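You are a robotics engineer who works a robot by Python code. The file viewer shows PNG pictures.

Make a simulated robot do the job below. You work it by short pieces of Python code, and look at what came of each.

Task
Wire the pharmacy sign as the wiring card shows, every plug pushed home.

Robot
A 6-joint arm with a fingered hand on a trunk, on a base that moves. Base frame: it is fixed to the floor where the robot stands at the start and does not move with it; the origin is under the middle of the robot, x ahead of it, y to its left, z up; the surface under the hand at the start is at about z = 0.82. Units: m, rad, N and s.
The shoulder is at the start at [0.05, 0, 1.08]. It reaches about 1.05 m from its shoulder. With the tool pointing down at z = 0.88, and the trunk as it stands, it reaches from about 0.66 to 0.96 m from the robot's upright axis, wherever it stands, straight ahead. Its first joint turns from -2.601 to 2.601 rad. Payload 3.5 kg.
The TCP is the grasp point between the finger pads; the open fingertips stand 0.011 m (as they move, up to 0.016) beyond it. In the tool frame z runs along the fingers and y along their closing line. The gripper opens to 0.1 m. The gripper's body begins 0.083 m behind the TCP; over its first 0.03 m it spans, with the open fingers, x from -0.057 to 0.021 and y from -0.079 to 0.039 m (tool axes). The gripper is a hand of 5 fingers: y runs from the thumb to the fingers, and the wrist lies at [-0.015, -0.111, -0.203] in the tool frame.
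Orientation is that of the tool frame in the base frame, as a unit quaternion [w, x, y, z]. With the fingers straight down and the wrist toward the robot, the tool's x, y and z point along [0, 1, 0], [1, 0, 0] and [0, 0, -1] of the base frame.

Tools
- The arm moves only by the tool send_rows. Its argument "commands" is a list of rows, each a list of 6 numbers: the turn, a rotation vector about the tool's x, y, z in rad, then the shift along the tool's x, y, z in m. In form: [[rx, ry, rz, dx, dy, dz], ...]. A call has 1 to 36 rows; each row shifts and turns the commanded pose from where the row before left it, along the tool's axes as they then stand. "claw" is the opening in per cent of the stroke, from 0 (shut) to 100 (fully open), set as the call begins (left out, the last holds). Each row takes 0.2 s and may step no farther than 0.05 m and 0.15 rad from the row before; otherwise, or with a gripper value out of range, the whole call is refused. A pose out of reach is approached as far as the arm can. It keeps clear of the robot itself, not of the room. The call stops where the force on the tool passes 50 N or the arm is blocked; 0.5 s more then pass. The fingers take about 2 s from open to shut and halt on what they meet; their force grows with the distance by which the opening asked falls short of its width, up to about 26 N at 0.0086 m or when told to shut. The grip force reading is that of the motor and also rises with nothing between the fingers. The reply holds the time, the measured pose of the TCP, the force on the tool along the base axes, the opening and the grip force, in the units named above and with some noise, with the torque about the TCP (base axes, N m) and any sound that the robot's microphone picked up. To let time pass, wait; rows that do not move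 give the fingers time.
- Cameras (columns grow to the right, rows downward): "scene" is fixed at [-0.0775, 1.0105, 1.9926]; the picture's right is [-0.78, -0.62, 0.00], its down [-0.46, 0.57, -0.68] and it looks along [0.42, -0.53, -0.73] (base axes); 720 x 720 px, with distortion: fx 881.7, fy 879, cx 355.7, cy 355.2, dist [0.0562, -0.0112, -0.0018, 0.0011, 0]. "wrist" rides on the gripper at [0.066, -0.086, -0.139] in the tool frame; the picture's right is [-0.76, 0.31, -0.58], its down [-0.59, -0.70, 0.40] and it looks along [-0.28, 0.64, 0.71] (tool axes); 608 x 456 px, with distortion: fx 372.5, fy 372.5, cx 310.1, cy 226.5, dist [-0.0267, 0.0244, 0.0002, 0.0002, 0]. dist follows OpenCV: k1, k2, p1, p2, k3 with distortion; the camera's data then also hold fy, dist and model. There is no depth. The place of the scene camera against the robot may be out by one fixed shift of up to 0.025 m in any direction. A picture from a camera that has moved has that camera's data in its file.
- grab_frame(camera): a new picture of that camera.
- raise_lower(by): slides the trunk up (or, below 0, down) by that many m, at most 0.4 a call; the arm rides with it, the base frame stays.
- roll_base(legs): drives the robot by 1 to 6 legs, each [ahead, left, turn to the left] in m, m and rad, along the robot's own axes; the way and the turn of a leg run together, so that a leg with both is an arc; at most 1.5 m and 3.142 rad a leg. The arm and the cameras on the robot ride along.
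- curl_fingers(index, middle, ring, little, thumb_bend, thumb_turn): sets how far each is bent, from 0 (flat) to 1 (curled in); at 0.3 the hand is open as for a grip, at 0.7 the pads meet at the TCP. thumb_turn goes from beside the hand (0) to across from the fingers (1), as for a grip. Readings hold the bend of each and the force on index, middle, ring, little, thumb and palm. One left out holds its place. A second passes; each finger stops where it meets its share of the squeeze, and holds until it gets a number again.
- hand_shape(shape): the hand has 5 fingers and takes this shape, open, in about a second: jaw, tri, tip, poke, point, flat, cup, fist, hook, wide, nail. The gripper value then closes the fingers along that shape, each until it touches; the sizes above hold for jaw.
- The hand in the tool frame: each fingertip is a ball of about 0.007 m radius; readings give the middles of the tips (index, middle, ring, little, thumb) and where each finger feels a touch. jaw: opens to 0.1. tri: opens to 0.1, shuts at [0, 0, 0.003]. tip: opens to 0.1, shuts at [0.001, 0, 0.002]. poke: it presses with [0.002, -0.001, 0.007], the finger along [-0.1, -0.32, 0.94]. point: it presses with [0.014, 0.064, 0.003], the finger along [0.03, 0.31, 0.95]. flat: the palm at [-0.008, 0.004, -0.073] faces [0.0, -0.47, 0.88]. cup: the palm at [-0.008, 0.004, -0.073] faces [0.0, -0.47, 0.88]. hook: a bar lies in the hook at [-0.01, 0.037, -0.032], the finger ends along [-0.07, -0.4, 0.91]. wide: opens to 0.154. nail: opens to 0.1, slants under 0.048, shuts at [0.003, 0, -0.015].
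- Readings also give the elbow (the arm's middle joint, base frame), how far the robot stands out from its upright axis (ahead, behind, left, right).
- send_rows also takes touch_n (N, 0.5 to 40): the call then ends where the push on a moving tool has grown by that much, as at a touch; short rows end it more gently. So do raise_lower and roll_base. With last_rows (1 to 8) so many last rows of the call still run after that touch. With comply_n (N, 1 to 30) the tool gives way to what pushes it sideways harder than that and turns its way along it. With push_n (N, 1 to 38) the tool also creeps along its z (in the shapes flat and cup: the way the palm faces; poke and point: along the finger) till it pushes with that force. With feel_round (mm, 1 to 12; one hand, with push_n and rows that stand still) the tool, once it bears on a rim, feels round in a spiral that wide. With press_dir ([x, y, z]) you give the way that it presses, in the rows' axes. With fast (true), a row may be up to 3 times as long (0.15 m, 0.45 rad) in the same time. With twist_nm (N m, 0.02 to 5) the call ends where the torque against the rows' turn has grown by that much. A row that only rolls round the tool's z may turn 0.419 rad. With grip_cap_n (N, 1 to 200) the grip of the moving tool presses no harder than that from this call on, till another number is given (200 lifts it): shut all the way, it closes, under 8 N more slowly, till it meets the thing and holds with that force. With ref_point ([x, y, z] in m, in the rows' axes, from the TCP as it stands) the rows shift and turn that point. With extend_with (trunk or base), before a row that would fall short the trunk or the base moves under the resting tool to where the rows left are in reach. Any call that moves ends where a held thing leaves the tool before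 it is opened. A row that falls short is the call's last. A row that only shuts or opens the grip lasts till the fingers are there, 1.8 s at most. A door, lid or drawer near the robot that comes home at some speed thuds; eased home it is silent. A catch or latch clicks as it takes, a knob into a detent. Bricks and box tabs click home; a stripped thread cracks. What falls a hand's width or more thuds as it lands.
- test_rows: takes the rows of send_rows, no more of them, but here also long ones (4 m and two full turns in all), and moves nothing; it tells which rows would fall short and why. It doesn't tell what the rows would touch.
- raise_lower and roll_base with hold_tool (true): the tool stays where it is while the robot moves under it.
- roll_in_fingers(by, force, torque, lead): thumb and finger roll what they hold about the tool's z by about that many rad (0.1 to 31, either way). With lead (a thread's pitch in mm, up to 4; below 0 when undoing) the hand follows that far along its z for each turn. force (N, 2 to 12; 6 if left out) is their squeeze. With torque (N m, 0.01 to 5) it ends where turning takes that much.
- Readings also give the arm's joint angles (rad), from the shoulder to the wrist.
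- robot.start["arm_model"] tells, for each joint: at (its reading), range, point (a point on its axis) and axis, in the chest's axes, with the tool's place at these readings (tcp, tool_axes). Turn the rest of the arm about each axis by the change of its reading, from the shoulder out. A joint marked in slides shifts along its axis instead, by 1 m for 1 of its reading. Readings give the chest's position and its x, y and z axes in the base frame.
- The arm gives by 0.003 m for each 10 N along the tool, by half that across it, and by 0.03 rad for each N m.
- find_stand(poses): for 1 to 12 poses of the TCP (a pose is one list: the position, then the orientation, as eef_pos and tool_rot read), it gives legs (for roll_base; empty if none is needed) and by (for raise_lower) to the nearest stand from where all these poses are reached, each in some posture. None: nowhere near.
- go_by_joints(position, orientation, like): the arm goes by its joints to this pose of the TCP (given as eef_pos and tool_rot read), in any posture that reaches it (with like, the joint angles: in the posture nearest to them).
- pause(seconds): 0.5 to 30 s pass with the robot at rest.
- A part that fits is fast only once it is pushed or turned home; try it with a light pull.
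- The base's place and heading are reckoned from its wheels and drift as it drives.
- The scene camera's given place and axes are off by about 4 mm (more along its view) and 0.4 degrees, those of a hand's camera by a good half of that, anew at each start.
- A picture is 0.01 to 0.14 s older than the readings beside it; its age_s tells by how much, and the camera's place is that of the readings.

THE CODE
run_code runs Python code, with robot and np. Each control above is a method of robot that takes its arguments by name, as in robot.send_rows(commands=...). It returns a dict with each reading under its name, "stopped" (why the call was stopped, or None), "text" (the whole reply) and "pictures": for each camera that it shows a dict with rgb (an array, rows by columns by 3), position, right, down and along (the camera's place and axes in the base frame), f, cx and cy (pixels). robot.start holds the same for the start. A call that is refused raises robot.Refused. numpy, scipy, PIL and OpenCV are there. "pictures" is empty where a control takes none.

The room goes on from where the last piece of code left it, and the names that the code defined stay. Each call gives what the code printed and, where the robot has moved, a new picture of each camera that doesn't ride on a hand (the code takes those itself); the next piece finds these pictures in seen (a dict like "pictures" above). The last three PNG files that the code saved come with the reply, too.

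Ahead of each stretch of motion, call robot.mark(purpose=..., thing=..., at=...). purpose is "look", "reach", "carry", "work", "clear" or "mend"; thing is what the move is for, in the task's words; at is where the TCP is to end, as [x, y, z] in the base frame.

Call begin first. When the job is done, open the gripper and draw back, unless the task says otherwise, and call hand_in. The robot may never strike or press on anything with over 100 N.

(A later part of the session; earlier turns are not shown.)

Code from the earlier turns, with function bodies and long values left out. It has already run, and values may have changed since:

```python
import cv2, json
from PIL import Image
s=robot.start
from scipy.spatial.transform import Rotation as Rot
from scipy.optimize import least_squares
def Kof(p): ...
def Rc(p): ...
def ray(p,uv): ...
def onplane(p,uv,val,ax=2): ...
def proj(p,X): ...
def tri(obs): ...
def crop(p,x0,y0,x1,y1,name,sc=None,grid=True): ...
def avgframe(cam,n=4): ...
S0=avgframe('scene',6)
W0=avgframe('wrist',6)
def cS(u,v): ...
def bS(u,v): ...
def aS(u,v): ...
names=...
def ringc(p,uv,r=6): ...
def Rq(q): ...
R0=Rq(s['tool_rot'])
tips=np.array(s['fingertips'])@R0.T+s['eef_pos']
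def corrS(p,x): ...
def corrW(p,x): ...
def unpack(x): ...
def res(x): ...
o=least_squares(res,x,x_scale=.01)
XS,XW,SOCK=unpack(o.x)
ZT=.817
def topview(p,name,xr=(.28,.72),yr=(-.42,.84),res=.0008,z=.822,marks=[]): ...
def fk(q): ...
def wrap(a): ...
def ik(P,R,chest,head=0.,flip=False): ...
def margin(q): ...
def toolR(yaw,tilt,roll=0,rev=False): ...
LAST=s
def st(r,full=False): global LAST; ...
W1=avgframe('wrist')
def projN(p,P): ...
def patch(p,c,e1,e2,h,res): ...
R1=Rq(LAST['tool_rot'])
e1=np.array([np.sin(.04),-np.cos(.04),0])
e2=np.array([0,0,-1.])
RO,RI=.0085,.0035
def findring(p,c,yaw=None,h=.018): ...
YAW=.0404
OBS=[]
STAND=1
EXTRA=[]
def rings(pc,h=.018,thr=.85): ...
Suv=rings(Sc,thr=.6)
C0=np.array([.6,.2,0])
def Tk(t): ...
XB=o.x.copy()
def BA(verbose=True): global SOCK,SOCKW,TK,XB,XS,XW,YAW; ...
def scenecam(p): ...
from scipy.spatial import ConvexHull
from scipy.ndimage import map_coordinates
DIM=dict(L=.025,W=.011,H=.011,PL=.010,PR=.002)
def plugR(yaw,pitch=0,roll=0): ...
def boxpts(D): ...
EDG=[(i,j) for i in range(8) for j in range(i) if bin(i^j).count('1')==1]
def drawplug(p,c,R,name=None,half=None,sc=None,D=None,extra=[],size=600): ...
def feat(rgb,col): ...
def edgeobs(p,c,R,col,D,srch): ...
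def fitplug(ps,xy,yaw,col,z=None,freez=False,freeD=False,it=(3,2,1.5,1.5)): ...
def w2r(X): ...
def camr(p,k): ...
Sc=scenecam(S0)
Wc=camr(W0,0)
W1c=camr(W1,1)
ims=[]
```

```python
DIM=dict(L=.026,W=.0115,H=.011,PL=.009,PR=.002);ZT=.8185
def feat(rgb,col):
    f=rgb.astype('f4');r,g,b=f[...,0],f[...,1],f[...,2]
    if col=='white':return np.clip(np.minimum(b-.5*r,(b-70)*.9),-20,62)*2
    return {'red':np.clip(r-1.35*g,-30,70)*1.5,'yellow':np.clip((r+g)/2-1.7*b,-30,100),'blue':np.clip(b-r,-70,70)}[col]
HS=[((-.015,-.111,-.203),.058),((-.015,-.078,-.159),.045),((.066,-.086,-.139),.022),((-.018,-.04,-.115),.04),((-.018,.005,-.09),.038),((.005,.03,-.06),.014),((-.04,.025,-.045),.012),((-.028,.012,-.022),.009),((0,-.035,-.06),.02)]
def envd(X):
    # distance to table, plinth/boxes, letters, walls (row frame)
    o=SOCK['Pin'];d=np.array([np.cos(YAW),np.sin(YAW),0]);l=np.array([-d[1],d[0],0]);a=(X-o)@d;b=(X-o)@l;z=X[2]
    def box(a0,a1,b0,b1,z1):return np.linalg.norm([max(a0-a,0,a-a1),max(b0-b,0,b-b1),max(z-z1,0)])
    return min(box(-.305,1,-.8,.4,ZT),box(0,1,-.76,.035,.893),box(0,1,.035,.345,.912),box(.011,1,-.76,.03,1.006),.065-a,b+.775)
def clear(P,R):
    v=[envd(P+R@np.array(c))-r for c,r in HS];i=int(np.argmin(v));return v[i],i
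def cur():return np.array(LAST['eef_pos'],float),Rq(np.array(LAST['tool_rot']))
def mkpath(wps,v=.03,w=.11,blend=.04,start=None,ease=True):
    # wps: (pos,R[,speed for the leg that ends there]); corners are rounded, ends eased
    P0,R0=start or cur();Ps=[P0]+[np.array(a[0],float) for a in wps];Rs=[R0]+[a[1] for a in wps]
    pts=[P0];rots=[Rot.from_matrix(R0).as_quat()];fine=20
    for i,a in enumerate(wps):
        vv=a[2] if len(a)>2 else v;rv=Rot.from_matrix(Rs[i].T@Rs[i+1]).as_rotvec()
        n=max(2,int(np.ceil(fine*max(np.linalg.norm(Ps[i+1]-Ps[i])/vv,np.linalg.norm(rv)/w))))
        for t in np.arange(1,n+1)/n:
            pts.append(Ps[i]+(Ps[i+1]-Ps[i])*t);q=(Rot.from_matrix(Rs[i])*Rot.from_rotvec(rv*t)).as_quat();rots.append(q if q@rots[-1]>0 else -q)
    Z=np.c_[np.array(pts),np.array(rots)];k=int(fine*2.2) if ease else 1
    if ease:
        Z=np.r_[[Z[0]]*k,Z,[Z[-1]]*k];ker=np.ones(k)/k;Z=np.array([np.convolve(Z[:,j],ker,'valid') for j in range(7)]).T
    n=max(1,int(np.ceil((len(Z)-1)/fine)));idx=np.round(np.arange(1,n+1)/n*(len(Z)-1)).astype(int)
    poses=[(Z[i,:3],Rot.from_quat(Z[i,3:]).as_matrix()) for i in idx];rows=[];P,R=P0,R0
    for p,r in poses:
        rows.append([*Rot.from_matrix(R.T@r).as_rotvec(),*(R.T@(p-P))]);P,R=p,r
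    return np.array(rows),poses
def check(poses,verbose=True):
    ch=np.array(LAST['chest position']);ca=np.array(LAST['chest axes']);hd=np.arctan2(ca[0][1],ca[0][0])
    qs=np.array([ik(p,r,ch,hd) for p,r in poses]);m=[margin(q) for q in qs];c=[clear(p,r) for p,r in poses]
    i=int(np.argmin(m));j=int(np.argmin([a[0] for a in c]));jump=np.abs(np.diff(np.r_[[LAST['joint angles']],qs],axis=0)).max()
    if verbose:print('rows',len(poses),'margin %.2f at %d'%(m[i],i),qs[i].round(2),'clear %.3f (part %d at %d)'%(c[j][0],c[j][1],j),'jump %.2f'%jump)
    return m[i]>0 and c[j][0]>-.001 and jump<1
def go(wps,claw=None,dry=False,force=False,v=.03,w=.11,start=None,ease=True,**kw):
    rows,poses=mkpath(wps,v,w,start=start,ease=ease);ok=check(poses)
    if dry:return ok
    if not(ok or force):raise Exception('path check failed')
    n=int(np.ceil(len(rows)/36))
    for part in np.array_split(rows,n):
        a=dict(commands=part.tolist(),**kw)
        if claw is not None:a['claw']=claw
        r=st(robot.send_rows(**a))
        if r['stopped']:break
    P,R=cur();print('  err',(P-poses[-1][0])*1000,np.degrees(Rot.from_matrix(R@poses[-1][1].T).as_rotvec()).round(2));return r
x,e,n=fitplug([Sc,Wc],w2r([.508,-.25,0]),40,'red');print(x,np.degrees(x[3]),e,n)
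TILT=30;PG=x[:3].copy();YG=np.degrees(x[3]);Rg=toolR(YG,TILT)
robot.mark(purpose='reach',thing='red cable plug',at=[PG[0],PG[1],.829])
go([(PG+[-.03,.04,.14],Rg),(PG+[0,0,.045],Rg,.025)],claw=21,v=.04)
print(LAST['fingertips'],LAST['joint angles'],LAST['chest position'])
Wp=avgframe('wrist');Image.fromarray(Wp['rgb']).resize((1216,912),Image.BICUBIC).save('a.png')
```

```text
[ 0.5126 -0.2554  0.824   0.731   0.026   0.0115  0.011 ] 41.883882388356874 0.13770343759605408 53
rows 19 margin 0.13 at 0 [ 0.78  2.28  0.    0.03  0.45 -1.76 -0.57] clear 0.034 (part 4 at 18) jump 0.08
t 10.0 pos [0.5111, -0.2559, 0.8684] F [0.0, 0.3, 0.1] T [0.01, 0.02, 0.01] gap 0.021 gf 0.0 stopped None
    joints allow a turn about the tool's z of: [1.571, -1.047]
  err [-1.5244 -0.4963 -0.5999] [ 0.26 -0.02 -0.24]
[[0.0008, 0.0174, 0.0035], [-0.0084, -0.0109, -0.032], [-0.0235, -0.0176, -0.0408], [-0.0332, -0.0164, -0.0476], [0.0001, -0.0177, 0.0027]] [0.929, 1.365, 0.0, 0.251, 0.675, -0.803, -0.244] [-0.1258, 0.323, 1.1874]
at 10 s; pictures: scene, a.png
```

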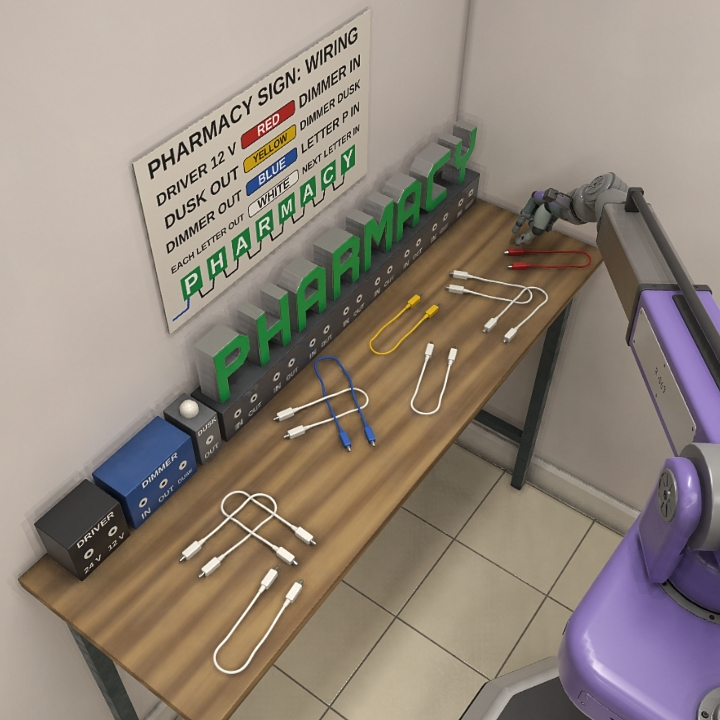

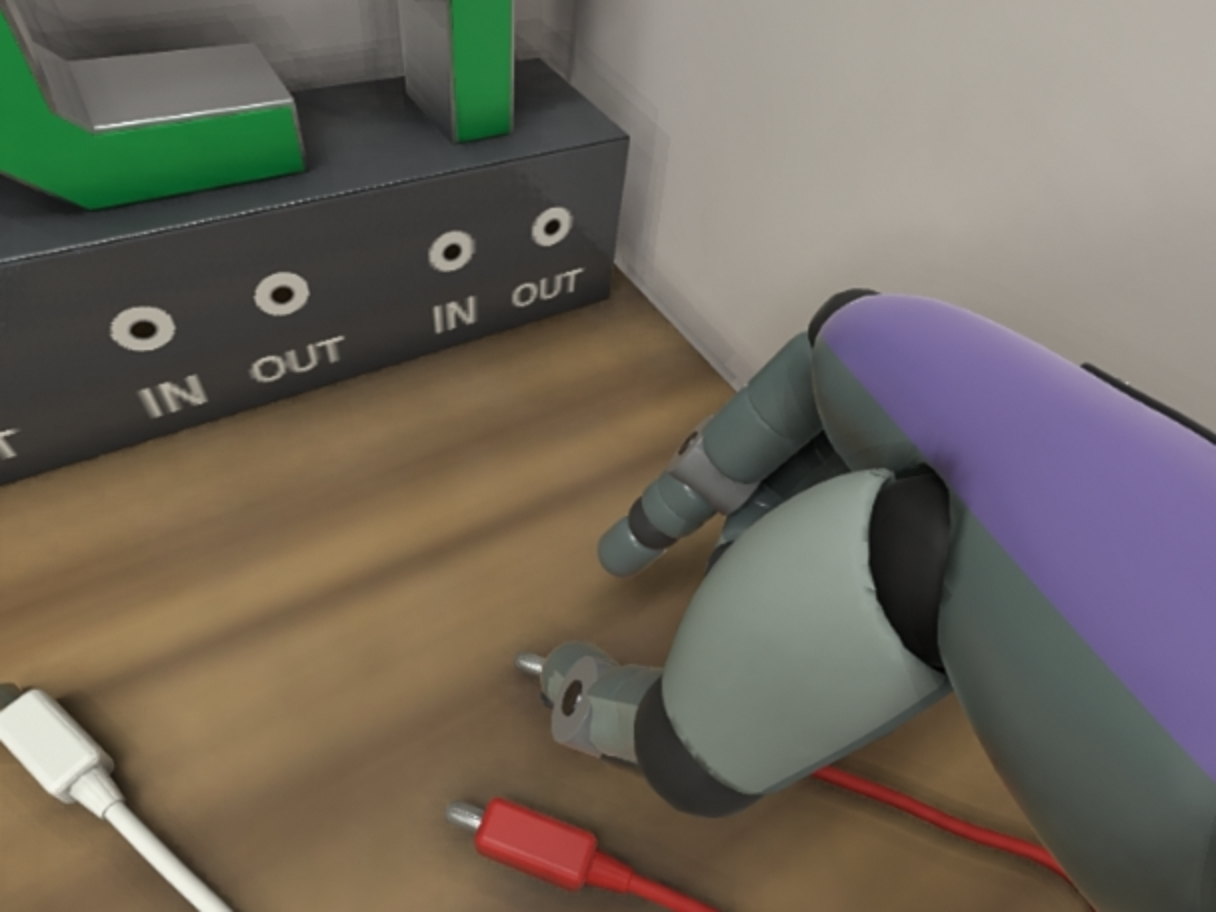

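```python
def addobs(p,h=.018,thr=.88,verbose=True):
    d=rings(corrW(p,XW),h,thr)
    if verbose:print({n:(uv-projN(corrW(p,XW),SOCK[n])).round(1).tolist() for n,uv in d.items()})
    if d:OBS.append(dict(p=p,k=STAND,uv=d));BA(verbose)
    return corrW(p,XW+XB[-6:]) if d else corrW(p,XW)
Wpc=addobs(Wp);Sc=scenecam(S0);Wc=camr(W0,0);W1c=camr(W1,1)
P,R=cur();print(R.T@(Wp['position']-P),projN(Wpc,np.array(LAST['fingertips'])@R.T+P))
ims=[]
for xy,yw,col,ps in [((.48,-.218),40,'red',[Wpc,Sc,Wc]),((.558,-.126),24,'white',[Wpc,Sc,Wc])]:
    x,e,n=fitplug(ps,w2r([*xy,0]),yw,col,freez=True,freeD=True);print(x,np.degrees(x[3]),e,n)
    ims.append(np.vstack([drawplug(p,x[:3],plugR(x[3]),D=dict(DIM,L=x[4],W=x[5],H=x[6]),size=400) for p in (ps+ps)[:3]]))
x,e,n=fitplug([Sc,Wc],w2r([.508,-.25,0]),41,'red',freez=True);print(x,np.degrees(x[3]),e,n)
ims.append(np.vstack([drawplug(p,x[:3],plugR(x[3]),size=400) for p in [Wpc,Sc,Wc]]))
Image.fromarray(np.hstack(ims)).save('a.png')
```

```text
{'Cin': [-0.2, -0.6], 'Cout': [0.6, -0.7], 'Yin': [1.3, -0.7], 'Yout': [1.8, -0.7]}
cost 6.2 n 139 XW [-0.0022 -0.002   0.0002  0.0018 -0.0002  0.0004] row [0.6301 0.4131 0.0396 0.8649 0.0979 0.04  ] T [ 0.0015 -0.0048 -0.0009] yaw 2.22
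  sd [0.0008 0.0007 0.0015 0.0018 0.0019 0.0021 0.0024 0.0017 0.0027 0.0014]  last d [-0.0001  0.0001  0.0001 -0.     -0.0002 -0.0006]
[ 0.0665 -0.0863 -0.1405] [[310.9193 276.5055]
 [358.9349 318.6097]
 [399.2668 349.2826]
 [431.0486 356.0959]
 [289.0032 339.2806]]
[ 0.4824 -0.2235  0.8262  0.7223  0.0273  0.011   0.0111] 41.38536268330887 0.08775095912409438 147
[ 0.558  -0.131   0.8267  0.4346  0.0268  0.0116  0.0101] 24.902273895843745 0.19078476165285002 142
[ 0.5102 -0.2552  0.8259  0.7287  0.026   0.0115  0.011 ] 41.750684589072925 0.17421079515553334 55
at 10 s; pictures: a.png
```

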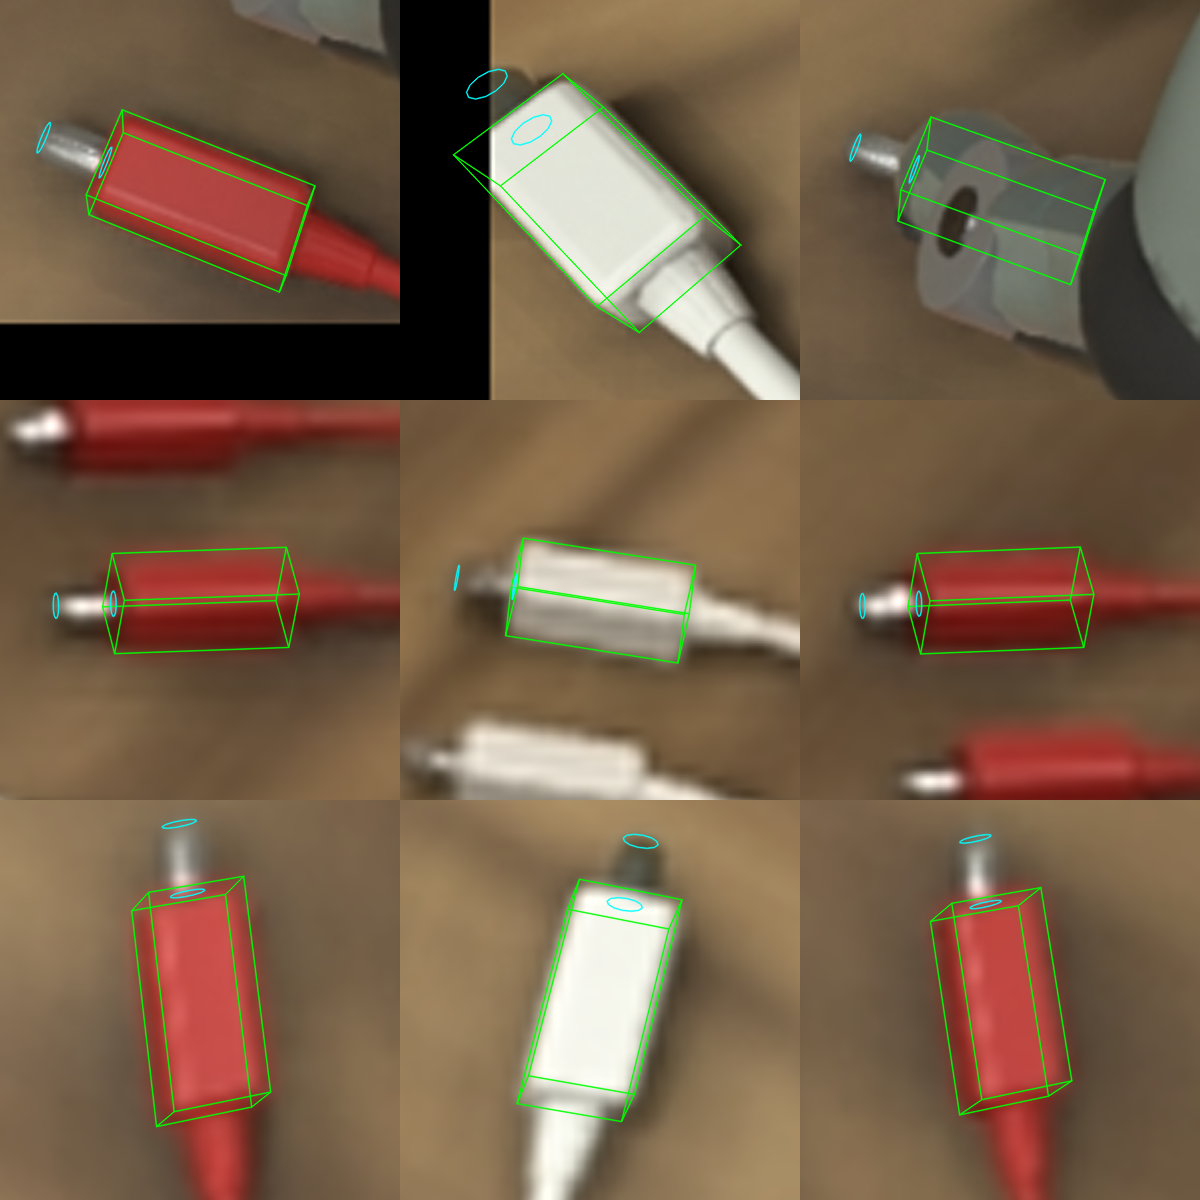

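```python
DIM=dict(L=.027,W=.0115,H=.0115,PL=.008,PR=.002);ZT=.820
CAMLOG=[]
def logcam(p):
    P,R=cur();CAMLOG.append(np.r_[R.T@(p['position']-P),Rot.from_matrix(R.T@Rc(p)).as_rotvec()])
logcam(Wp)
PINCH=np.array([.0005,0,.003])
PG=x[:3].copy();YG=np.degrees(x[3]);Rg=toolR(YG,TILT)
Pt=np.array([PG[0],PG[1],ZT+.007])-Rg@PINCH
go([(Pt+[0,0,.012],Rg)],v=.02)
go([(Pt+[0,0,-.003],Rg)],v=.003,ease=False,touch_n=2.0)
print(LAST['text'])
Wp=avgframe('wrist');logcam(Wp);P,R=cur()
Image.fromarray(np.hstack([drawplug(corrW(Wp,XW),PG,plugR(x[3]),extra=np.array(LAST['fingertips'])@R.T+P),drawplug(corrW(Wp,XW),PG,plugR(x[3]),half=160)])).save('a.png')
```

```text
rows 4 margin 0.38 at 3 [ 0.93  1.33  0.    0.26  0.7  -0.78 -0.28] clear 0.017 (part 7 at 3) jump 0.02
t 11.2 pos [0.5095, -0.2564, 0.8428] F [-0.5, 0.2, -0.1] T [0.02, 0.0, -0.02] gap 0.021 gf 0.0 stopped None
    joints allow a turn about the tool's z of: [1.571, -0.873]
  err [0.7045 0.0504 1.4519] [ 0.26 -0.03 -0.11]
rows 6 margin 0.36 at 5 [ 0.93  1.31  0.    0.26  0.71 -0.76 -0.3 ] clear 0.002 (part 7 at 5) jump 0.00
t 12.8 pos [0.5083, -0.2552, 0.8325] F [0.0, -0.5, 0.2] T [-0.01, 0.01, 0.0] gap 0.0214 gf 0.0 stopped stopped in row 6: the force on the tool changed by as much as was asked; the commanded pose now lies on the row's line, as far along as the tool got
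    touch: [-, -, -, -, [-0.0052, -0.0186, 0.0116]] | joints allow a turn about the tool's z of: [1.571, -0.873] | stopped in row 6: the force on the tool changed by as much as was asked; the commanded pose now lies on the row's line, as far along as the tool got
  err [-0.4955  1.2504  6.1519] [-0.52  0.07 -0.18]
clock: 12.8
eef_pos: [0.5083, -0.2552, 0.8325]
tool_rot: [-0.088, 0.904, 0.344, 0.24]
ft_force: [0.0, -0.5, 0.2]
torque: [-0.01, 0.01, 0.0]
finger_gap: 0.0214
grasp_force: 0.0
shape: tip
bend: [0.6, 0.91, 0.94, 0.96, 0.61, 1.0]
finger forces: [0.0, 0.0, 0.0, 0.0, 0.8, 0.1]
fingertips: [[0.0008, 0.0174, 0.0035], [-0.0084, -0.0109, -0.032], [-0.0235, -0.0176, -0.0408], [-0.0332, -0.0164, -0.0476], [0.0001, -0.0177, 0.0027]]
touch: [-, -, -, -, [-0.0052, -0.0186, 0.0116]]
joint angles: [0.93, 1.314, 0.0, 0.255, 0.703, -0.759, -0.297]
elbow: [0.2907, -0.1672, 1.0269]
joints allow a turn about the tool's z of: [1.571, -0.873]
trunk travel left (down, up): [-0.683, 0.027]
robot x, y, heading: [-0.1253, 0.327, 0.004]
stands out: [0.659, 0.325, 0.31, 0.659]
chest position: [-0.1259, 0.323, 1.1874]
chest axes: [[1.0, -0.0006, -0.0004], [0.0006, 1.0, 0.0007], [0.0004, -0.0007, 1.0]]
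stopped in row 6: the force on the tool changed by as much as was asked; the commanded pose now lies on the row's line, as far along as the tool got
at 13 s; pictures: scene, a.png
```

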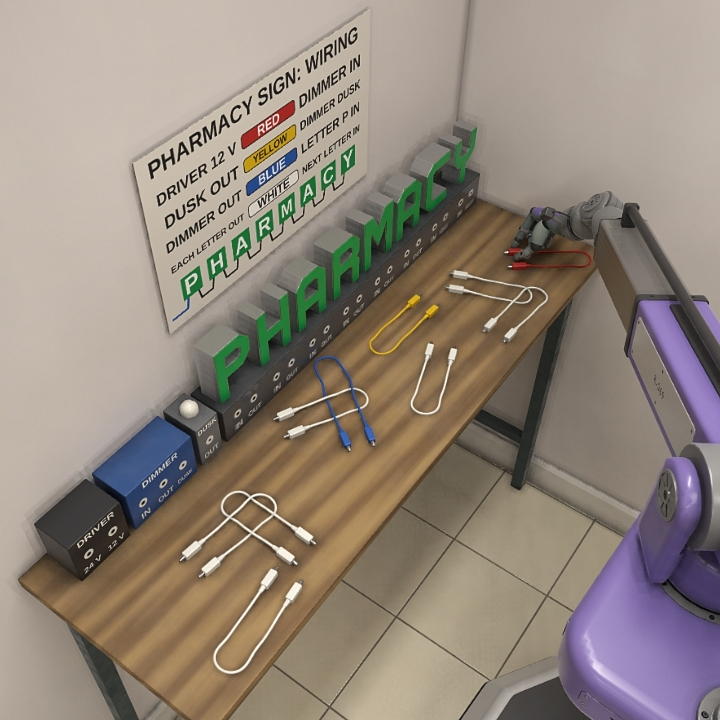

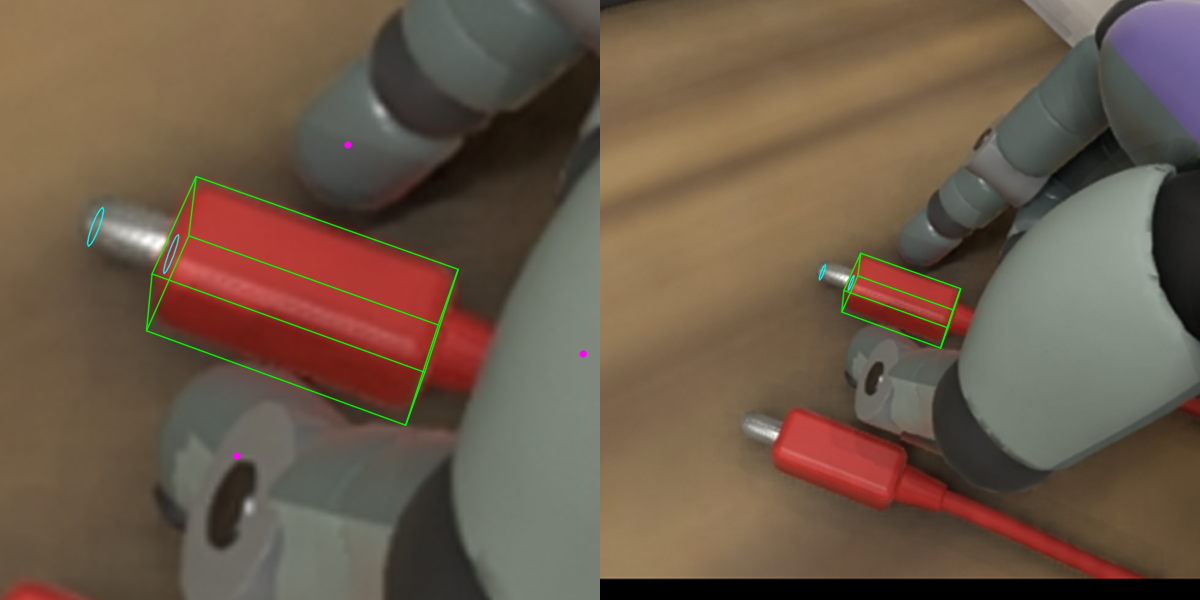

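```python
P,R=cur()
r=st(robot.send_rows(commands=[[0]*6],claw=0,push_n=2,press_dir=(R.T@[0,0,-1]).tolist()),True)
Wp=avgframe('wrist');logcam(Wp);P,R=cur()
Image.fromarray(np.hstack([drawplug(corrW(Wp,XW),PG,plugR(x[3]),extra=np.array(LAST['fingertips'])@R.T+P),drawplug(corrW(Wp,XW),PG,plugR(x[3]),half=160)])).save('a.png')
print(np.array(CAMLOG))
```

```text
clock: 15.4
eef_pos: [0.5068, -0.2567, 0.8318]
tool_rot: [-0.088, 0.904, 0.344, 0.24]
ft_force: [-0.3, 1.3, 2.6]
torque: [0.04, 0.04, 0.0]
finger_gap: 0.0097
grasp_force: 22.3
shape: tip
bend: [0.66, 0.99, 1.0, 1.0, 0.68, 1.0]
finger forces: [13.2, 0.0, 0.0, 0.0, 15.8, 0.0]
fingertips: [[0.0043, 0.0128, 0.003], [-0.0094, -0.0161, -0.045], [-0.0229, -0.02, -0.0543], [-0.0323, -0.0168, -0.0622], [0.0014, -0.0077, 0.0014]]
touch: [[0.0044, 0.0087, 0.0027], -, -, -, [0.0004, -0.0043, 0.003]]
joint angles: [0.93, 1.314, 0.0, 0.257, 0.705, -0.759, -0.298]
elbow: [0.289, -0.1728, 1.0289]
joints allow a turn about the tool's z of: [1.571, -0.873]
trunk travel left (down, up): [-0.683, 0.027]
robot x, y, heading: [-0.1253, 0.327, 0.004]
stands out: [0.658, 0.325, 0.31, 0.66]
chest position: [-0.1261, 0.3232, 1.1874]
chest axes: [[1.0, -0.0006, -0.0003], [0.0006, 1.0, 0.0006], [0.0003, -0.0006, 1.0]]
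[[ 0.0665 -0.0863 -0.1405 -0.6608  0.794   2.4226]
 [ 0.0647 -0.0853 -0.1396 -0.6581  0.7905  2.4215]
 [ 0.0671 -0.0856 -0.1395 -0.6565  0.7904  2.4223]]
at 15 s; pictures: scene, a.png
```

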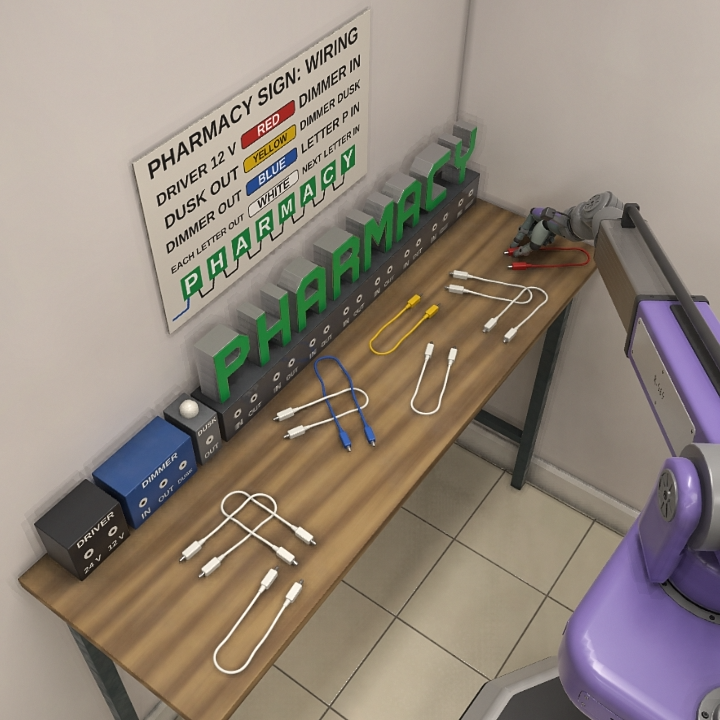

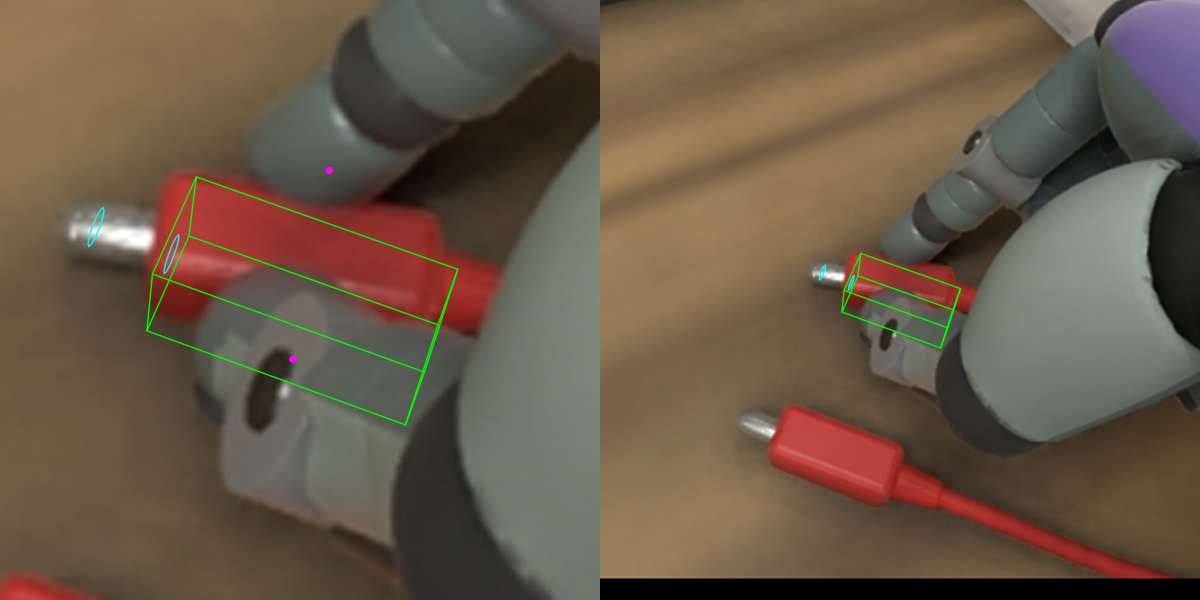

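```python
def fib(n):
    i=np.arange(n)+.5;z=1-2*i/n;t=np.pi*(1+5**.5)*i;return np.c_[np.sqrt(1-z*z)*np.cos(t),np.sqrt(1-z*z)*np.sin(t),z]
SPH=np.r_[fib(150),np.eye(3),-np.eye(3)];SG=np.array([[a,b,c] for a in(-1,1) for b in(-1,1) for c in(-1,1)])
MS=np.repeat(SG,len(SPH),0);MN=np.tile(SPH,(8,1));keep=(MS*MN>=-1e-9).all(1);MS,MN=MS[keep],MN[keep]
RR=.0018
def mpts(S,N,d):return S*(np.array(d)/2-RR)+N*RR
def silh(p,c,R,d):
    uv=projN(p,mpts(MS,MN,d)@R.T+c);return uv,ConvexHull(uv).vertices
def edge2(p,c,R,col,d,srch,occ=None,F=None):
    F=feat(p['rgb'],col) if F is None else F;uv,h=silh(p,c,R,d);out=[];L=d[0]
    ax=projN(p,np.array([[-.04,0,0],[-L/2,0,0],[L/2,0,0],[L/2+DIM['PL'],0,0]])@R.T+c);ppm=p['f']/((c-p['position'])@p['along'])
    def dseg(q,a,b):t=np.clip((q-a)@(b-a)/((b-a)@(b-a)),0,1);return np.linalg.norm(q-a-t*(b-a))
    for i,j in zip(h,np.roll(h,-1)):
        e=uv[j]-uv[i];ln=np.linalg.norm(e)
        if ln<.3:continue
        n=np.array([e[1],-e[0]])/ln
        if n@(uv[i]-uv.mean(0))<0:n=-n
        m=int(np.ceil(ln/1.2))
        for t in (np.arange(m)+.5)/m:
            q=uv[i]+t*e
            if dseg(q+n,ax[0],ax[1])<.0042*ppm or dseg(q+n,ax[2],ax[3])<.003*ppm:continue
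            if not(3<q[0]<F.shape[1]-3 and 3<q[1]<F.shape[0]-3):continue
            if occ is not None and occ(q):continue
            ss=np.arange(-srch-1,srch+1.01,.25);pp=q+ss[:,None]*n
            v=map_coordinates(F,[pp[:,1],pp[:,0]],order=1,mode='nearest');g=-(v[6:]-v[:-6]);k=np.argmax(g)
            if g[k]<15 or k in(0,len(g)-1):continue
            w=np.clip(g-.6*g[k],0,None)*(abs(np.arange(len(g))-k)<7);s0=(w*ss[3:-3]).sum()/w.sum()
            out.append((MS[i]*(1-t)+MS[j]*t,MN[i]*(1-t)+MN[j]*t,q+s0*n,n,min(1,ln/m)**.5))
    return [np.array([a[k] for a in out]) for k in range(5)] if out else None
def fit2(ps,x0,sg,col,it=(4,3,2,1.5),occ=None,prior=None,xstart=None):
    # x: centre, yaw, pitch, roll, L, W, H
    x=np.array(x0 if xstart is None else xstart,float);x0=np.array(x0,float);sg=np.array(sg,float)
    for sr in it:
        ob=[(p,edge2(p,x[:3],plugR(*x[3:6]),col,x[6:9],max(1.5,sr*p['f']/np.linalg.norm(x[:3]-p['position'])/1200),occ[i] if occ else None)) for i,p in enumerate(ps)];ob=[a for a in ob if a[1] is not None]
        if not ob:return x,9,0
        def f(x):
            r=np.concatenate([((projN(p,mpts(S,N,x[6:9])@plugR(*x[3:6]).T+x[:3])-Q)*n).sum(1)*w/.5 for p,(S,N,Q,n,w) in ob])
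            r=np.sign(r)*np.sqrt(np.log1p(r*r))
            return np.concatenate([r,(x-x0)/sg]+([prior(x)] if prior else []))
        o=least_squares(f,x,x_scale=np.minimum(sg,[.001]*3+[.03]*3+[.001]*3));x=o.x
    nn=sum(len(a[1][0]) for a in ob);global FITOB;FITOB=ob
    return x,round(float(np.median(abs(o.fun[:nn]))*.5),2),nn
def draw2(p,x,size=500,half=None,extra=[],pts=False):
    c,R,d=x[:3],plugR(*x[3:6]),x[6:9];uv,h=silh(p,c,R,d);m=projN(p,c)
    half=half or max(14,.028*p['f']/((c-p['position'])@p['along']));sc=size/(2*half)
    M=np.array([[sc,0,-(m[0]-half)*sc],[0,sc,-(m[1]-half)*sc]]);im=cv2.warpAffine(p['rgb'],M,(size,size),flags=cv2.INTER_CUBIC)
    f=lambda u:tuple(int(round(v*16)) for v in(M@np.r_[u,1]))
    def poly(u,col):
        for a,b in zip(u,np.roll(u,-1,0)):cv2.line(im,f(a),f(b),col,1,cv2.LINE_AA,4)
    poly(uv[h],(0,255,0));pr=DIM['PR'];th=np.linspace(0,6.28,20)
    u=projN(p,np.r_[np.c_[np.full(20,d[0]/2),pr*np.cos(th),pr*np.sin(th)],SPH*pr+[d[0]/2+DIM['PL']-pr,0,0]]@R.T+c);poly(u[ConvexHull(u).vertices],(0,255,255))
    u=projN(p,np.array([[-d[0]/2,0,0],[-d[0]/2-.012,0,0]])@R.T+c);poly(u,(0,255,255))
    for X in extra:cv2.circle(im,f(projN(p,X)),40,(255,0,255),-1,cv2.LINE_AA,4)
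    if pts:
        for q,e in FITOB:
            if q is p:
                for u in e[2]:cv2.circle(im,f(u),16,(255,255,0),-1,cv2.LINE_AA,4)
    return im
Wg=corrW(Wp,XW);Wh=corrW(OBS[2]['p'],XW)
x,e,n=fit2([Wg,Wh,Sc,Wc],[.4824,-.2235,.826,.722,0,0,.027,.012,.012],[.01,.01,.01,.3,1e-4,1e-4,.01,.01,.01],'red');print(x,e,n)
Image.fromarray(np.hstack([draw2(p,x,pts=True) for p in(Wg,Wh,Sc)])).save('a.png')
D3=x[6:9].copy()
def thumbocc(p,P,R,ft):
    t=P+R@np.array(ft[4]);u=projN(p,t);ppm=p['f']/((t-p['position'])@p['along']);b=projN(p,P+R@(np.array(ft[4])+[0,-.012,-.03]))
    def occ(q):
        k=np.clip((q-u)@(b-u)/((b-u)@(b-u)),0,1);return np.linalg.norm(q-u-k*(b-u))<.0105*ppm
    return occ
P,R=cur();oc=thumbocc(Wg,P,R,LAST['fingertips'])
x,e,n=fit2([Wg],[*PG[:2],.826,np.radians(YG+8),0,0,*D3],[.01,.01,.0005,.3,1e-3,.1,1e-6,1e-6,1e-6],'red',occ=[oc]);print(x,np.degrees(x[3:6]),e,n)
print('in tool',R.T@(x[:3]-P),R.T@plugR(*x[3:6]))
Image.fromarray(draw2(Wg,x,800,pts=True,extra=np.array([[0.0044, 0.0087, 0.0027],[0.0004, -0.0043, 0.003]])@R.T+P)).save('b.png')
```

```text
[ 0.4805 -0.2219  0.8387  0.7252 -0.     -0.      0.0253  0.0111  0.0098] 0.12 318
[ 0.515  -0.2556  0.8263  0.9269 -0.      0.0471  0.0253  0.0111  0.0098] [53.1047 -0.0001  2.6989] 0.31 66
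in tool [0.0033 0.0046 0.0082] [[ 0.8525 -0.1474  0.5015]
 [-0.1999 -0.9784  0.0521]
 [ 0.483  -0.1447 -0.8636]]
at 15 s; pictures: a.png, b.png
```

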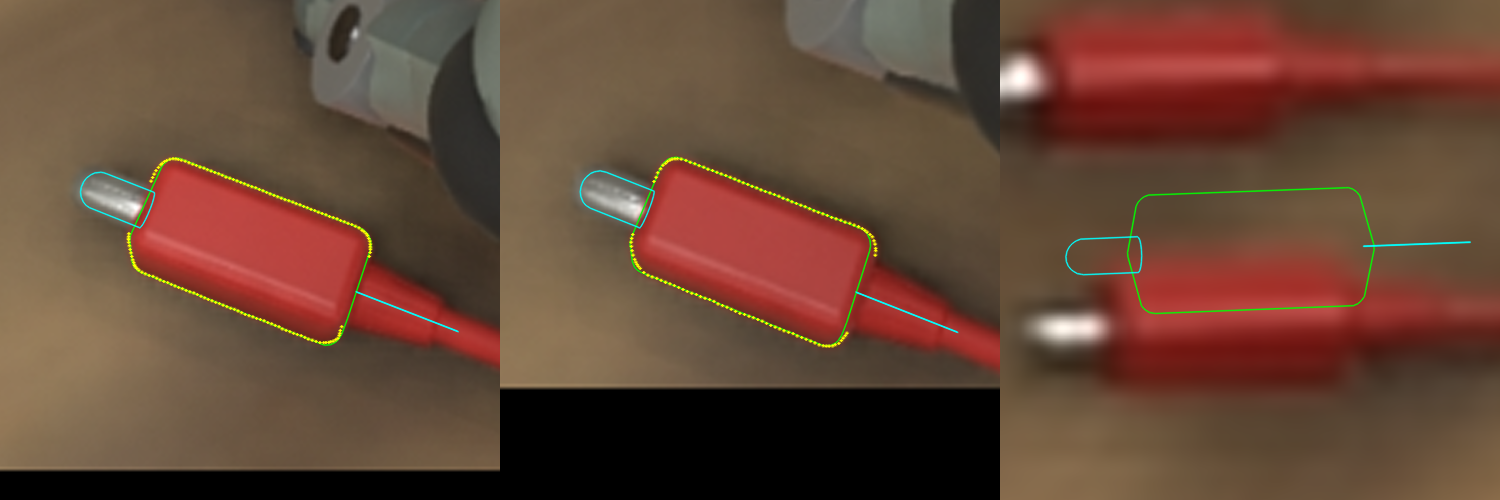

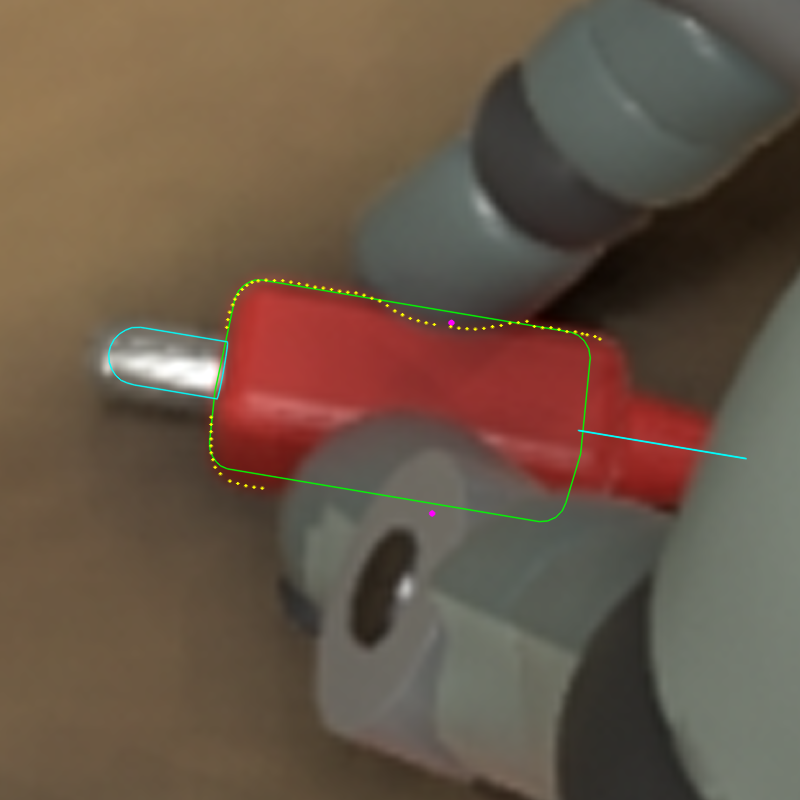

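```python
x,e,n=fit2([Wh,Sc,Wc],[.4824,-.2235,.826,.722,0,0,.027,.012,.012],[.01,.01,1e-5,.3,1e-4,1e-4,.01,.01,.01],'red');print(x,e,n)
x,e,n=fit2([Wg],[.4824,-.2235,.826,.722,0,0,.027,.012,.012],[.01,.01,1e-5,.3,1e-4,1e-4,.01,.01,1e-6],'red');print(x,e,n)
D3=np.array([.0275,.012,.012])
P,R=cur()
x,e,n=fit2([Wg],[.514,-.2556,.826,np.radians(53),0,0,*D3],[.01,.01,.0005,.3,1e-3,.2,1e-6,1e-6,1e-6],'red',occ=[oc]);print(x,np.degrees(x[3:6]),e,n)
xt0=(R.T@(x[:3]-P),R.T@plugR(*x[3:6]));print(xt0)
im0=draw2(Wg,x,600,pts=True)
robot.mark(purpose='carry',thing='red cable plug',at=(SOCK['D12']-[.016,0,0]).tolist())
go([(P+[0,0,.035],R)],v=.01)
print(LAST['text'])
Wp=avgframe('wrist');logcam(Wp);P,R=cur();Wl=corrW(Wp,XW)
def tool2x(xt,P,R):
    e=Rot.from_matrix(R@xt[1]).as_euler('ZYX');return np.r_[P+R@xt[0],e[0],-e[1],e[2],D3]
Image.fromarray(np.hstack([im0,draw2(Wl,tool2x(xt0,P,R),600)])).save('a.png')
Image.fromarray(Wp['rgb']).resize((1216,912),Image.BICUBIC).save('b.png')
Sn=avgframe('scene');crop(Sn,480,190,620,300,'c.png',9)
```

```text
[ 0.4825 -0.2236  0.826   0.7242  0.     -0.      0.0273  0.0115  0.0123] 0.09 210
[ 0.4837 -0.2238  0.826   0.7276 -0.     -0.      0.0274  0.0115  0.012 ] 0.08 149
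[ 0.5139 -0.2563  0.826   0.9204 -0.     -0.1977  0.0275  0.012   0.012 ] [ 52.7379  -0.0022 -11.3262] 0.21 76
(array([0.002 , 0.0044, 0.0078]), array([[ 0.8536, -0.2592,  0.4519],
       [-0.1936, -0.9631, -0.1868],
       [ 0.4837,  0.0719, -0.8723]]))
rows 6 margin 0.38 at 0 [ 0.93  1.32  0.    0.25  0.7  -0.76 -0.3 ] clear 0.010 (part 7 at 0) jump 0.01
t 17.1 pos [0.5074, -0.2547, 0.866] F [-1.2, 0.5, 0.0] T [0.01, 0.03, -0.05] gap 0.0069 gf 12.3 stopped None
    touch: [[0.0008, 0.0075, 0.0028], -, -, -, [0.0006, -0.0033, 0.0016]] | joints allow a turn about the tool's z of: [1.571, -1.047]
  err [ 0.6  2.  -0.8] [-0.04  0.1   0.01]
clock: 17.1
eef_pos: [0.5074, -0.2547, 0.866]
tool_rot: [-0.088, 0.904, 0.344, 0.239]
ft_force: [-1.2, 0.5, 0.0]
torque: [0.01, 0.03, -0.05]
finger_gap: 0.0069
grasp_force: 12.3
shape: tip
bend: [0.66, 1.0, 1.0, 1.0, 0.68, 1.0]
finger forces: [11.7, 0.1, 0.1, 0.0, 11.6, 0.0]
fingertips: [[0.0009, 0.0116, 0.0034], [-0.0082, -0.0163, -0.05], [-0.0219, -0.0197, -0.056], [-0.0315, -0.0165, -0.0641], [0.0013, -0.0091, 0.002]]
touch: [[0.0008, 0.0075, 0.0028], -, -, -, [0.0006, -0.0033, 0.0016]]
joint angles: [0.93, 1.358, 0.0, 0.248, 0.675, -0.792, -0.257]
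elbow: [0.29, -0.167, 1.0549]
joints allow a turn about the tool's z of: [1.571, -1.047]
trunk travel left (down, up): [-0.683, 0.027]
robot x, y, heading: [-0.1253, 0.327, 0.004]
stands out: [0.655, 0.325, 0.31, 0.659]
chest position: [-0.1258, 0.323, 1.1874]
chest axes: [[1.0, -0.0006, -0.0005], [0.0006, 1.0, 0.0007], [0.0005, -0.0007, 1.0]]
at 17 s; pictures: scene, a.png, b.png, c.png
```

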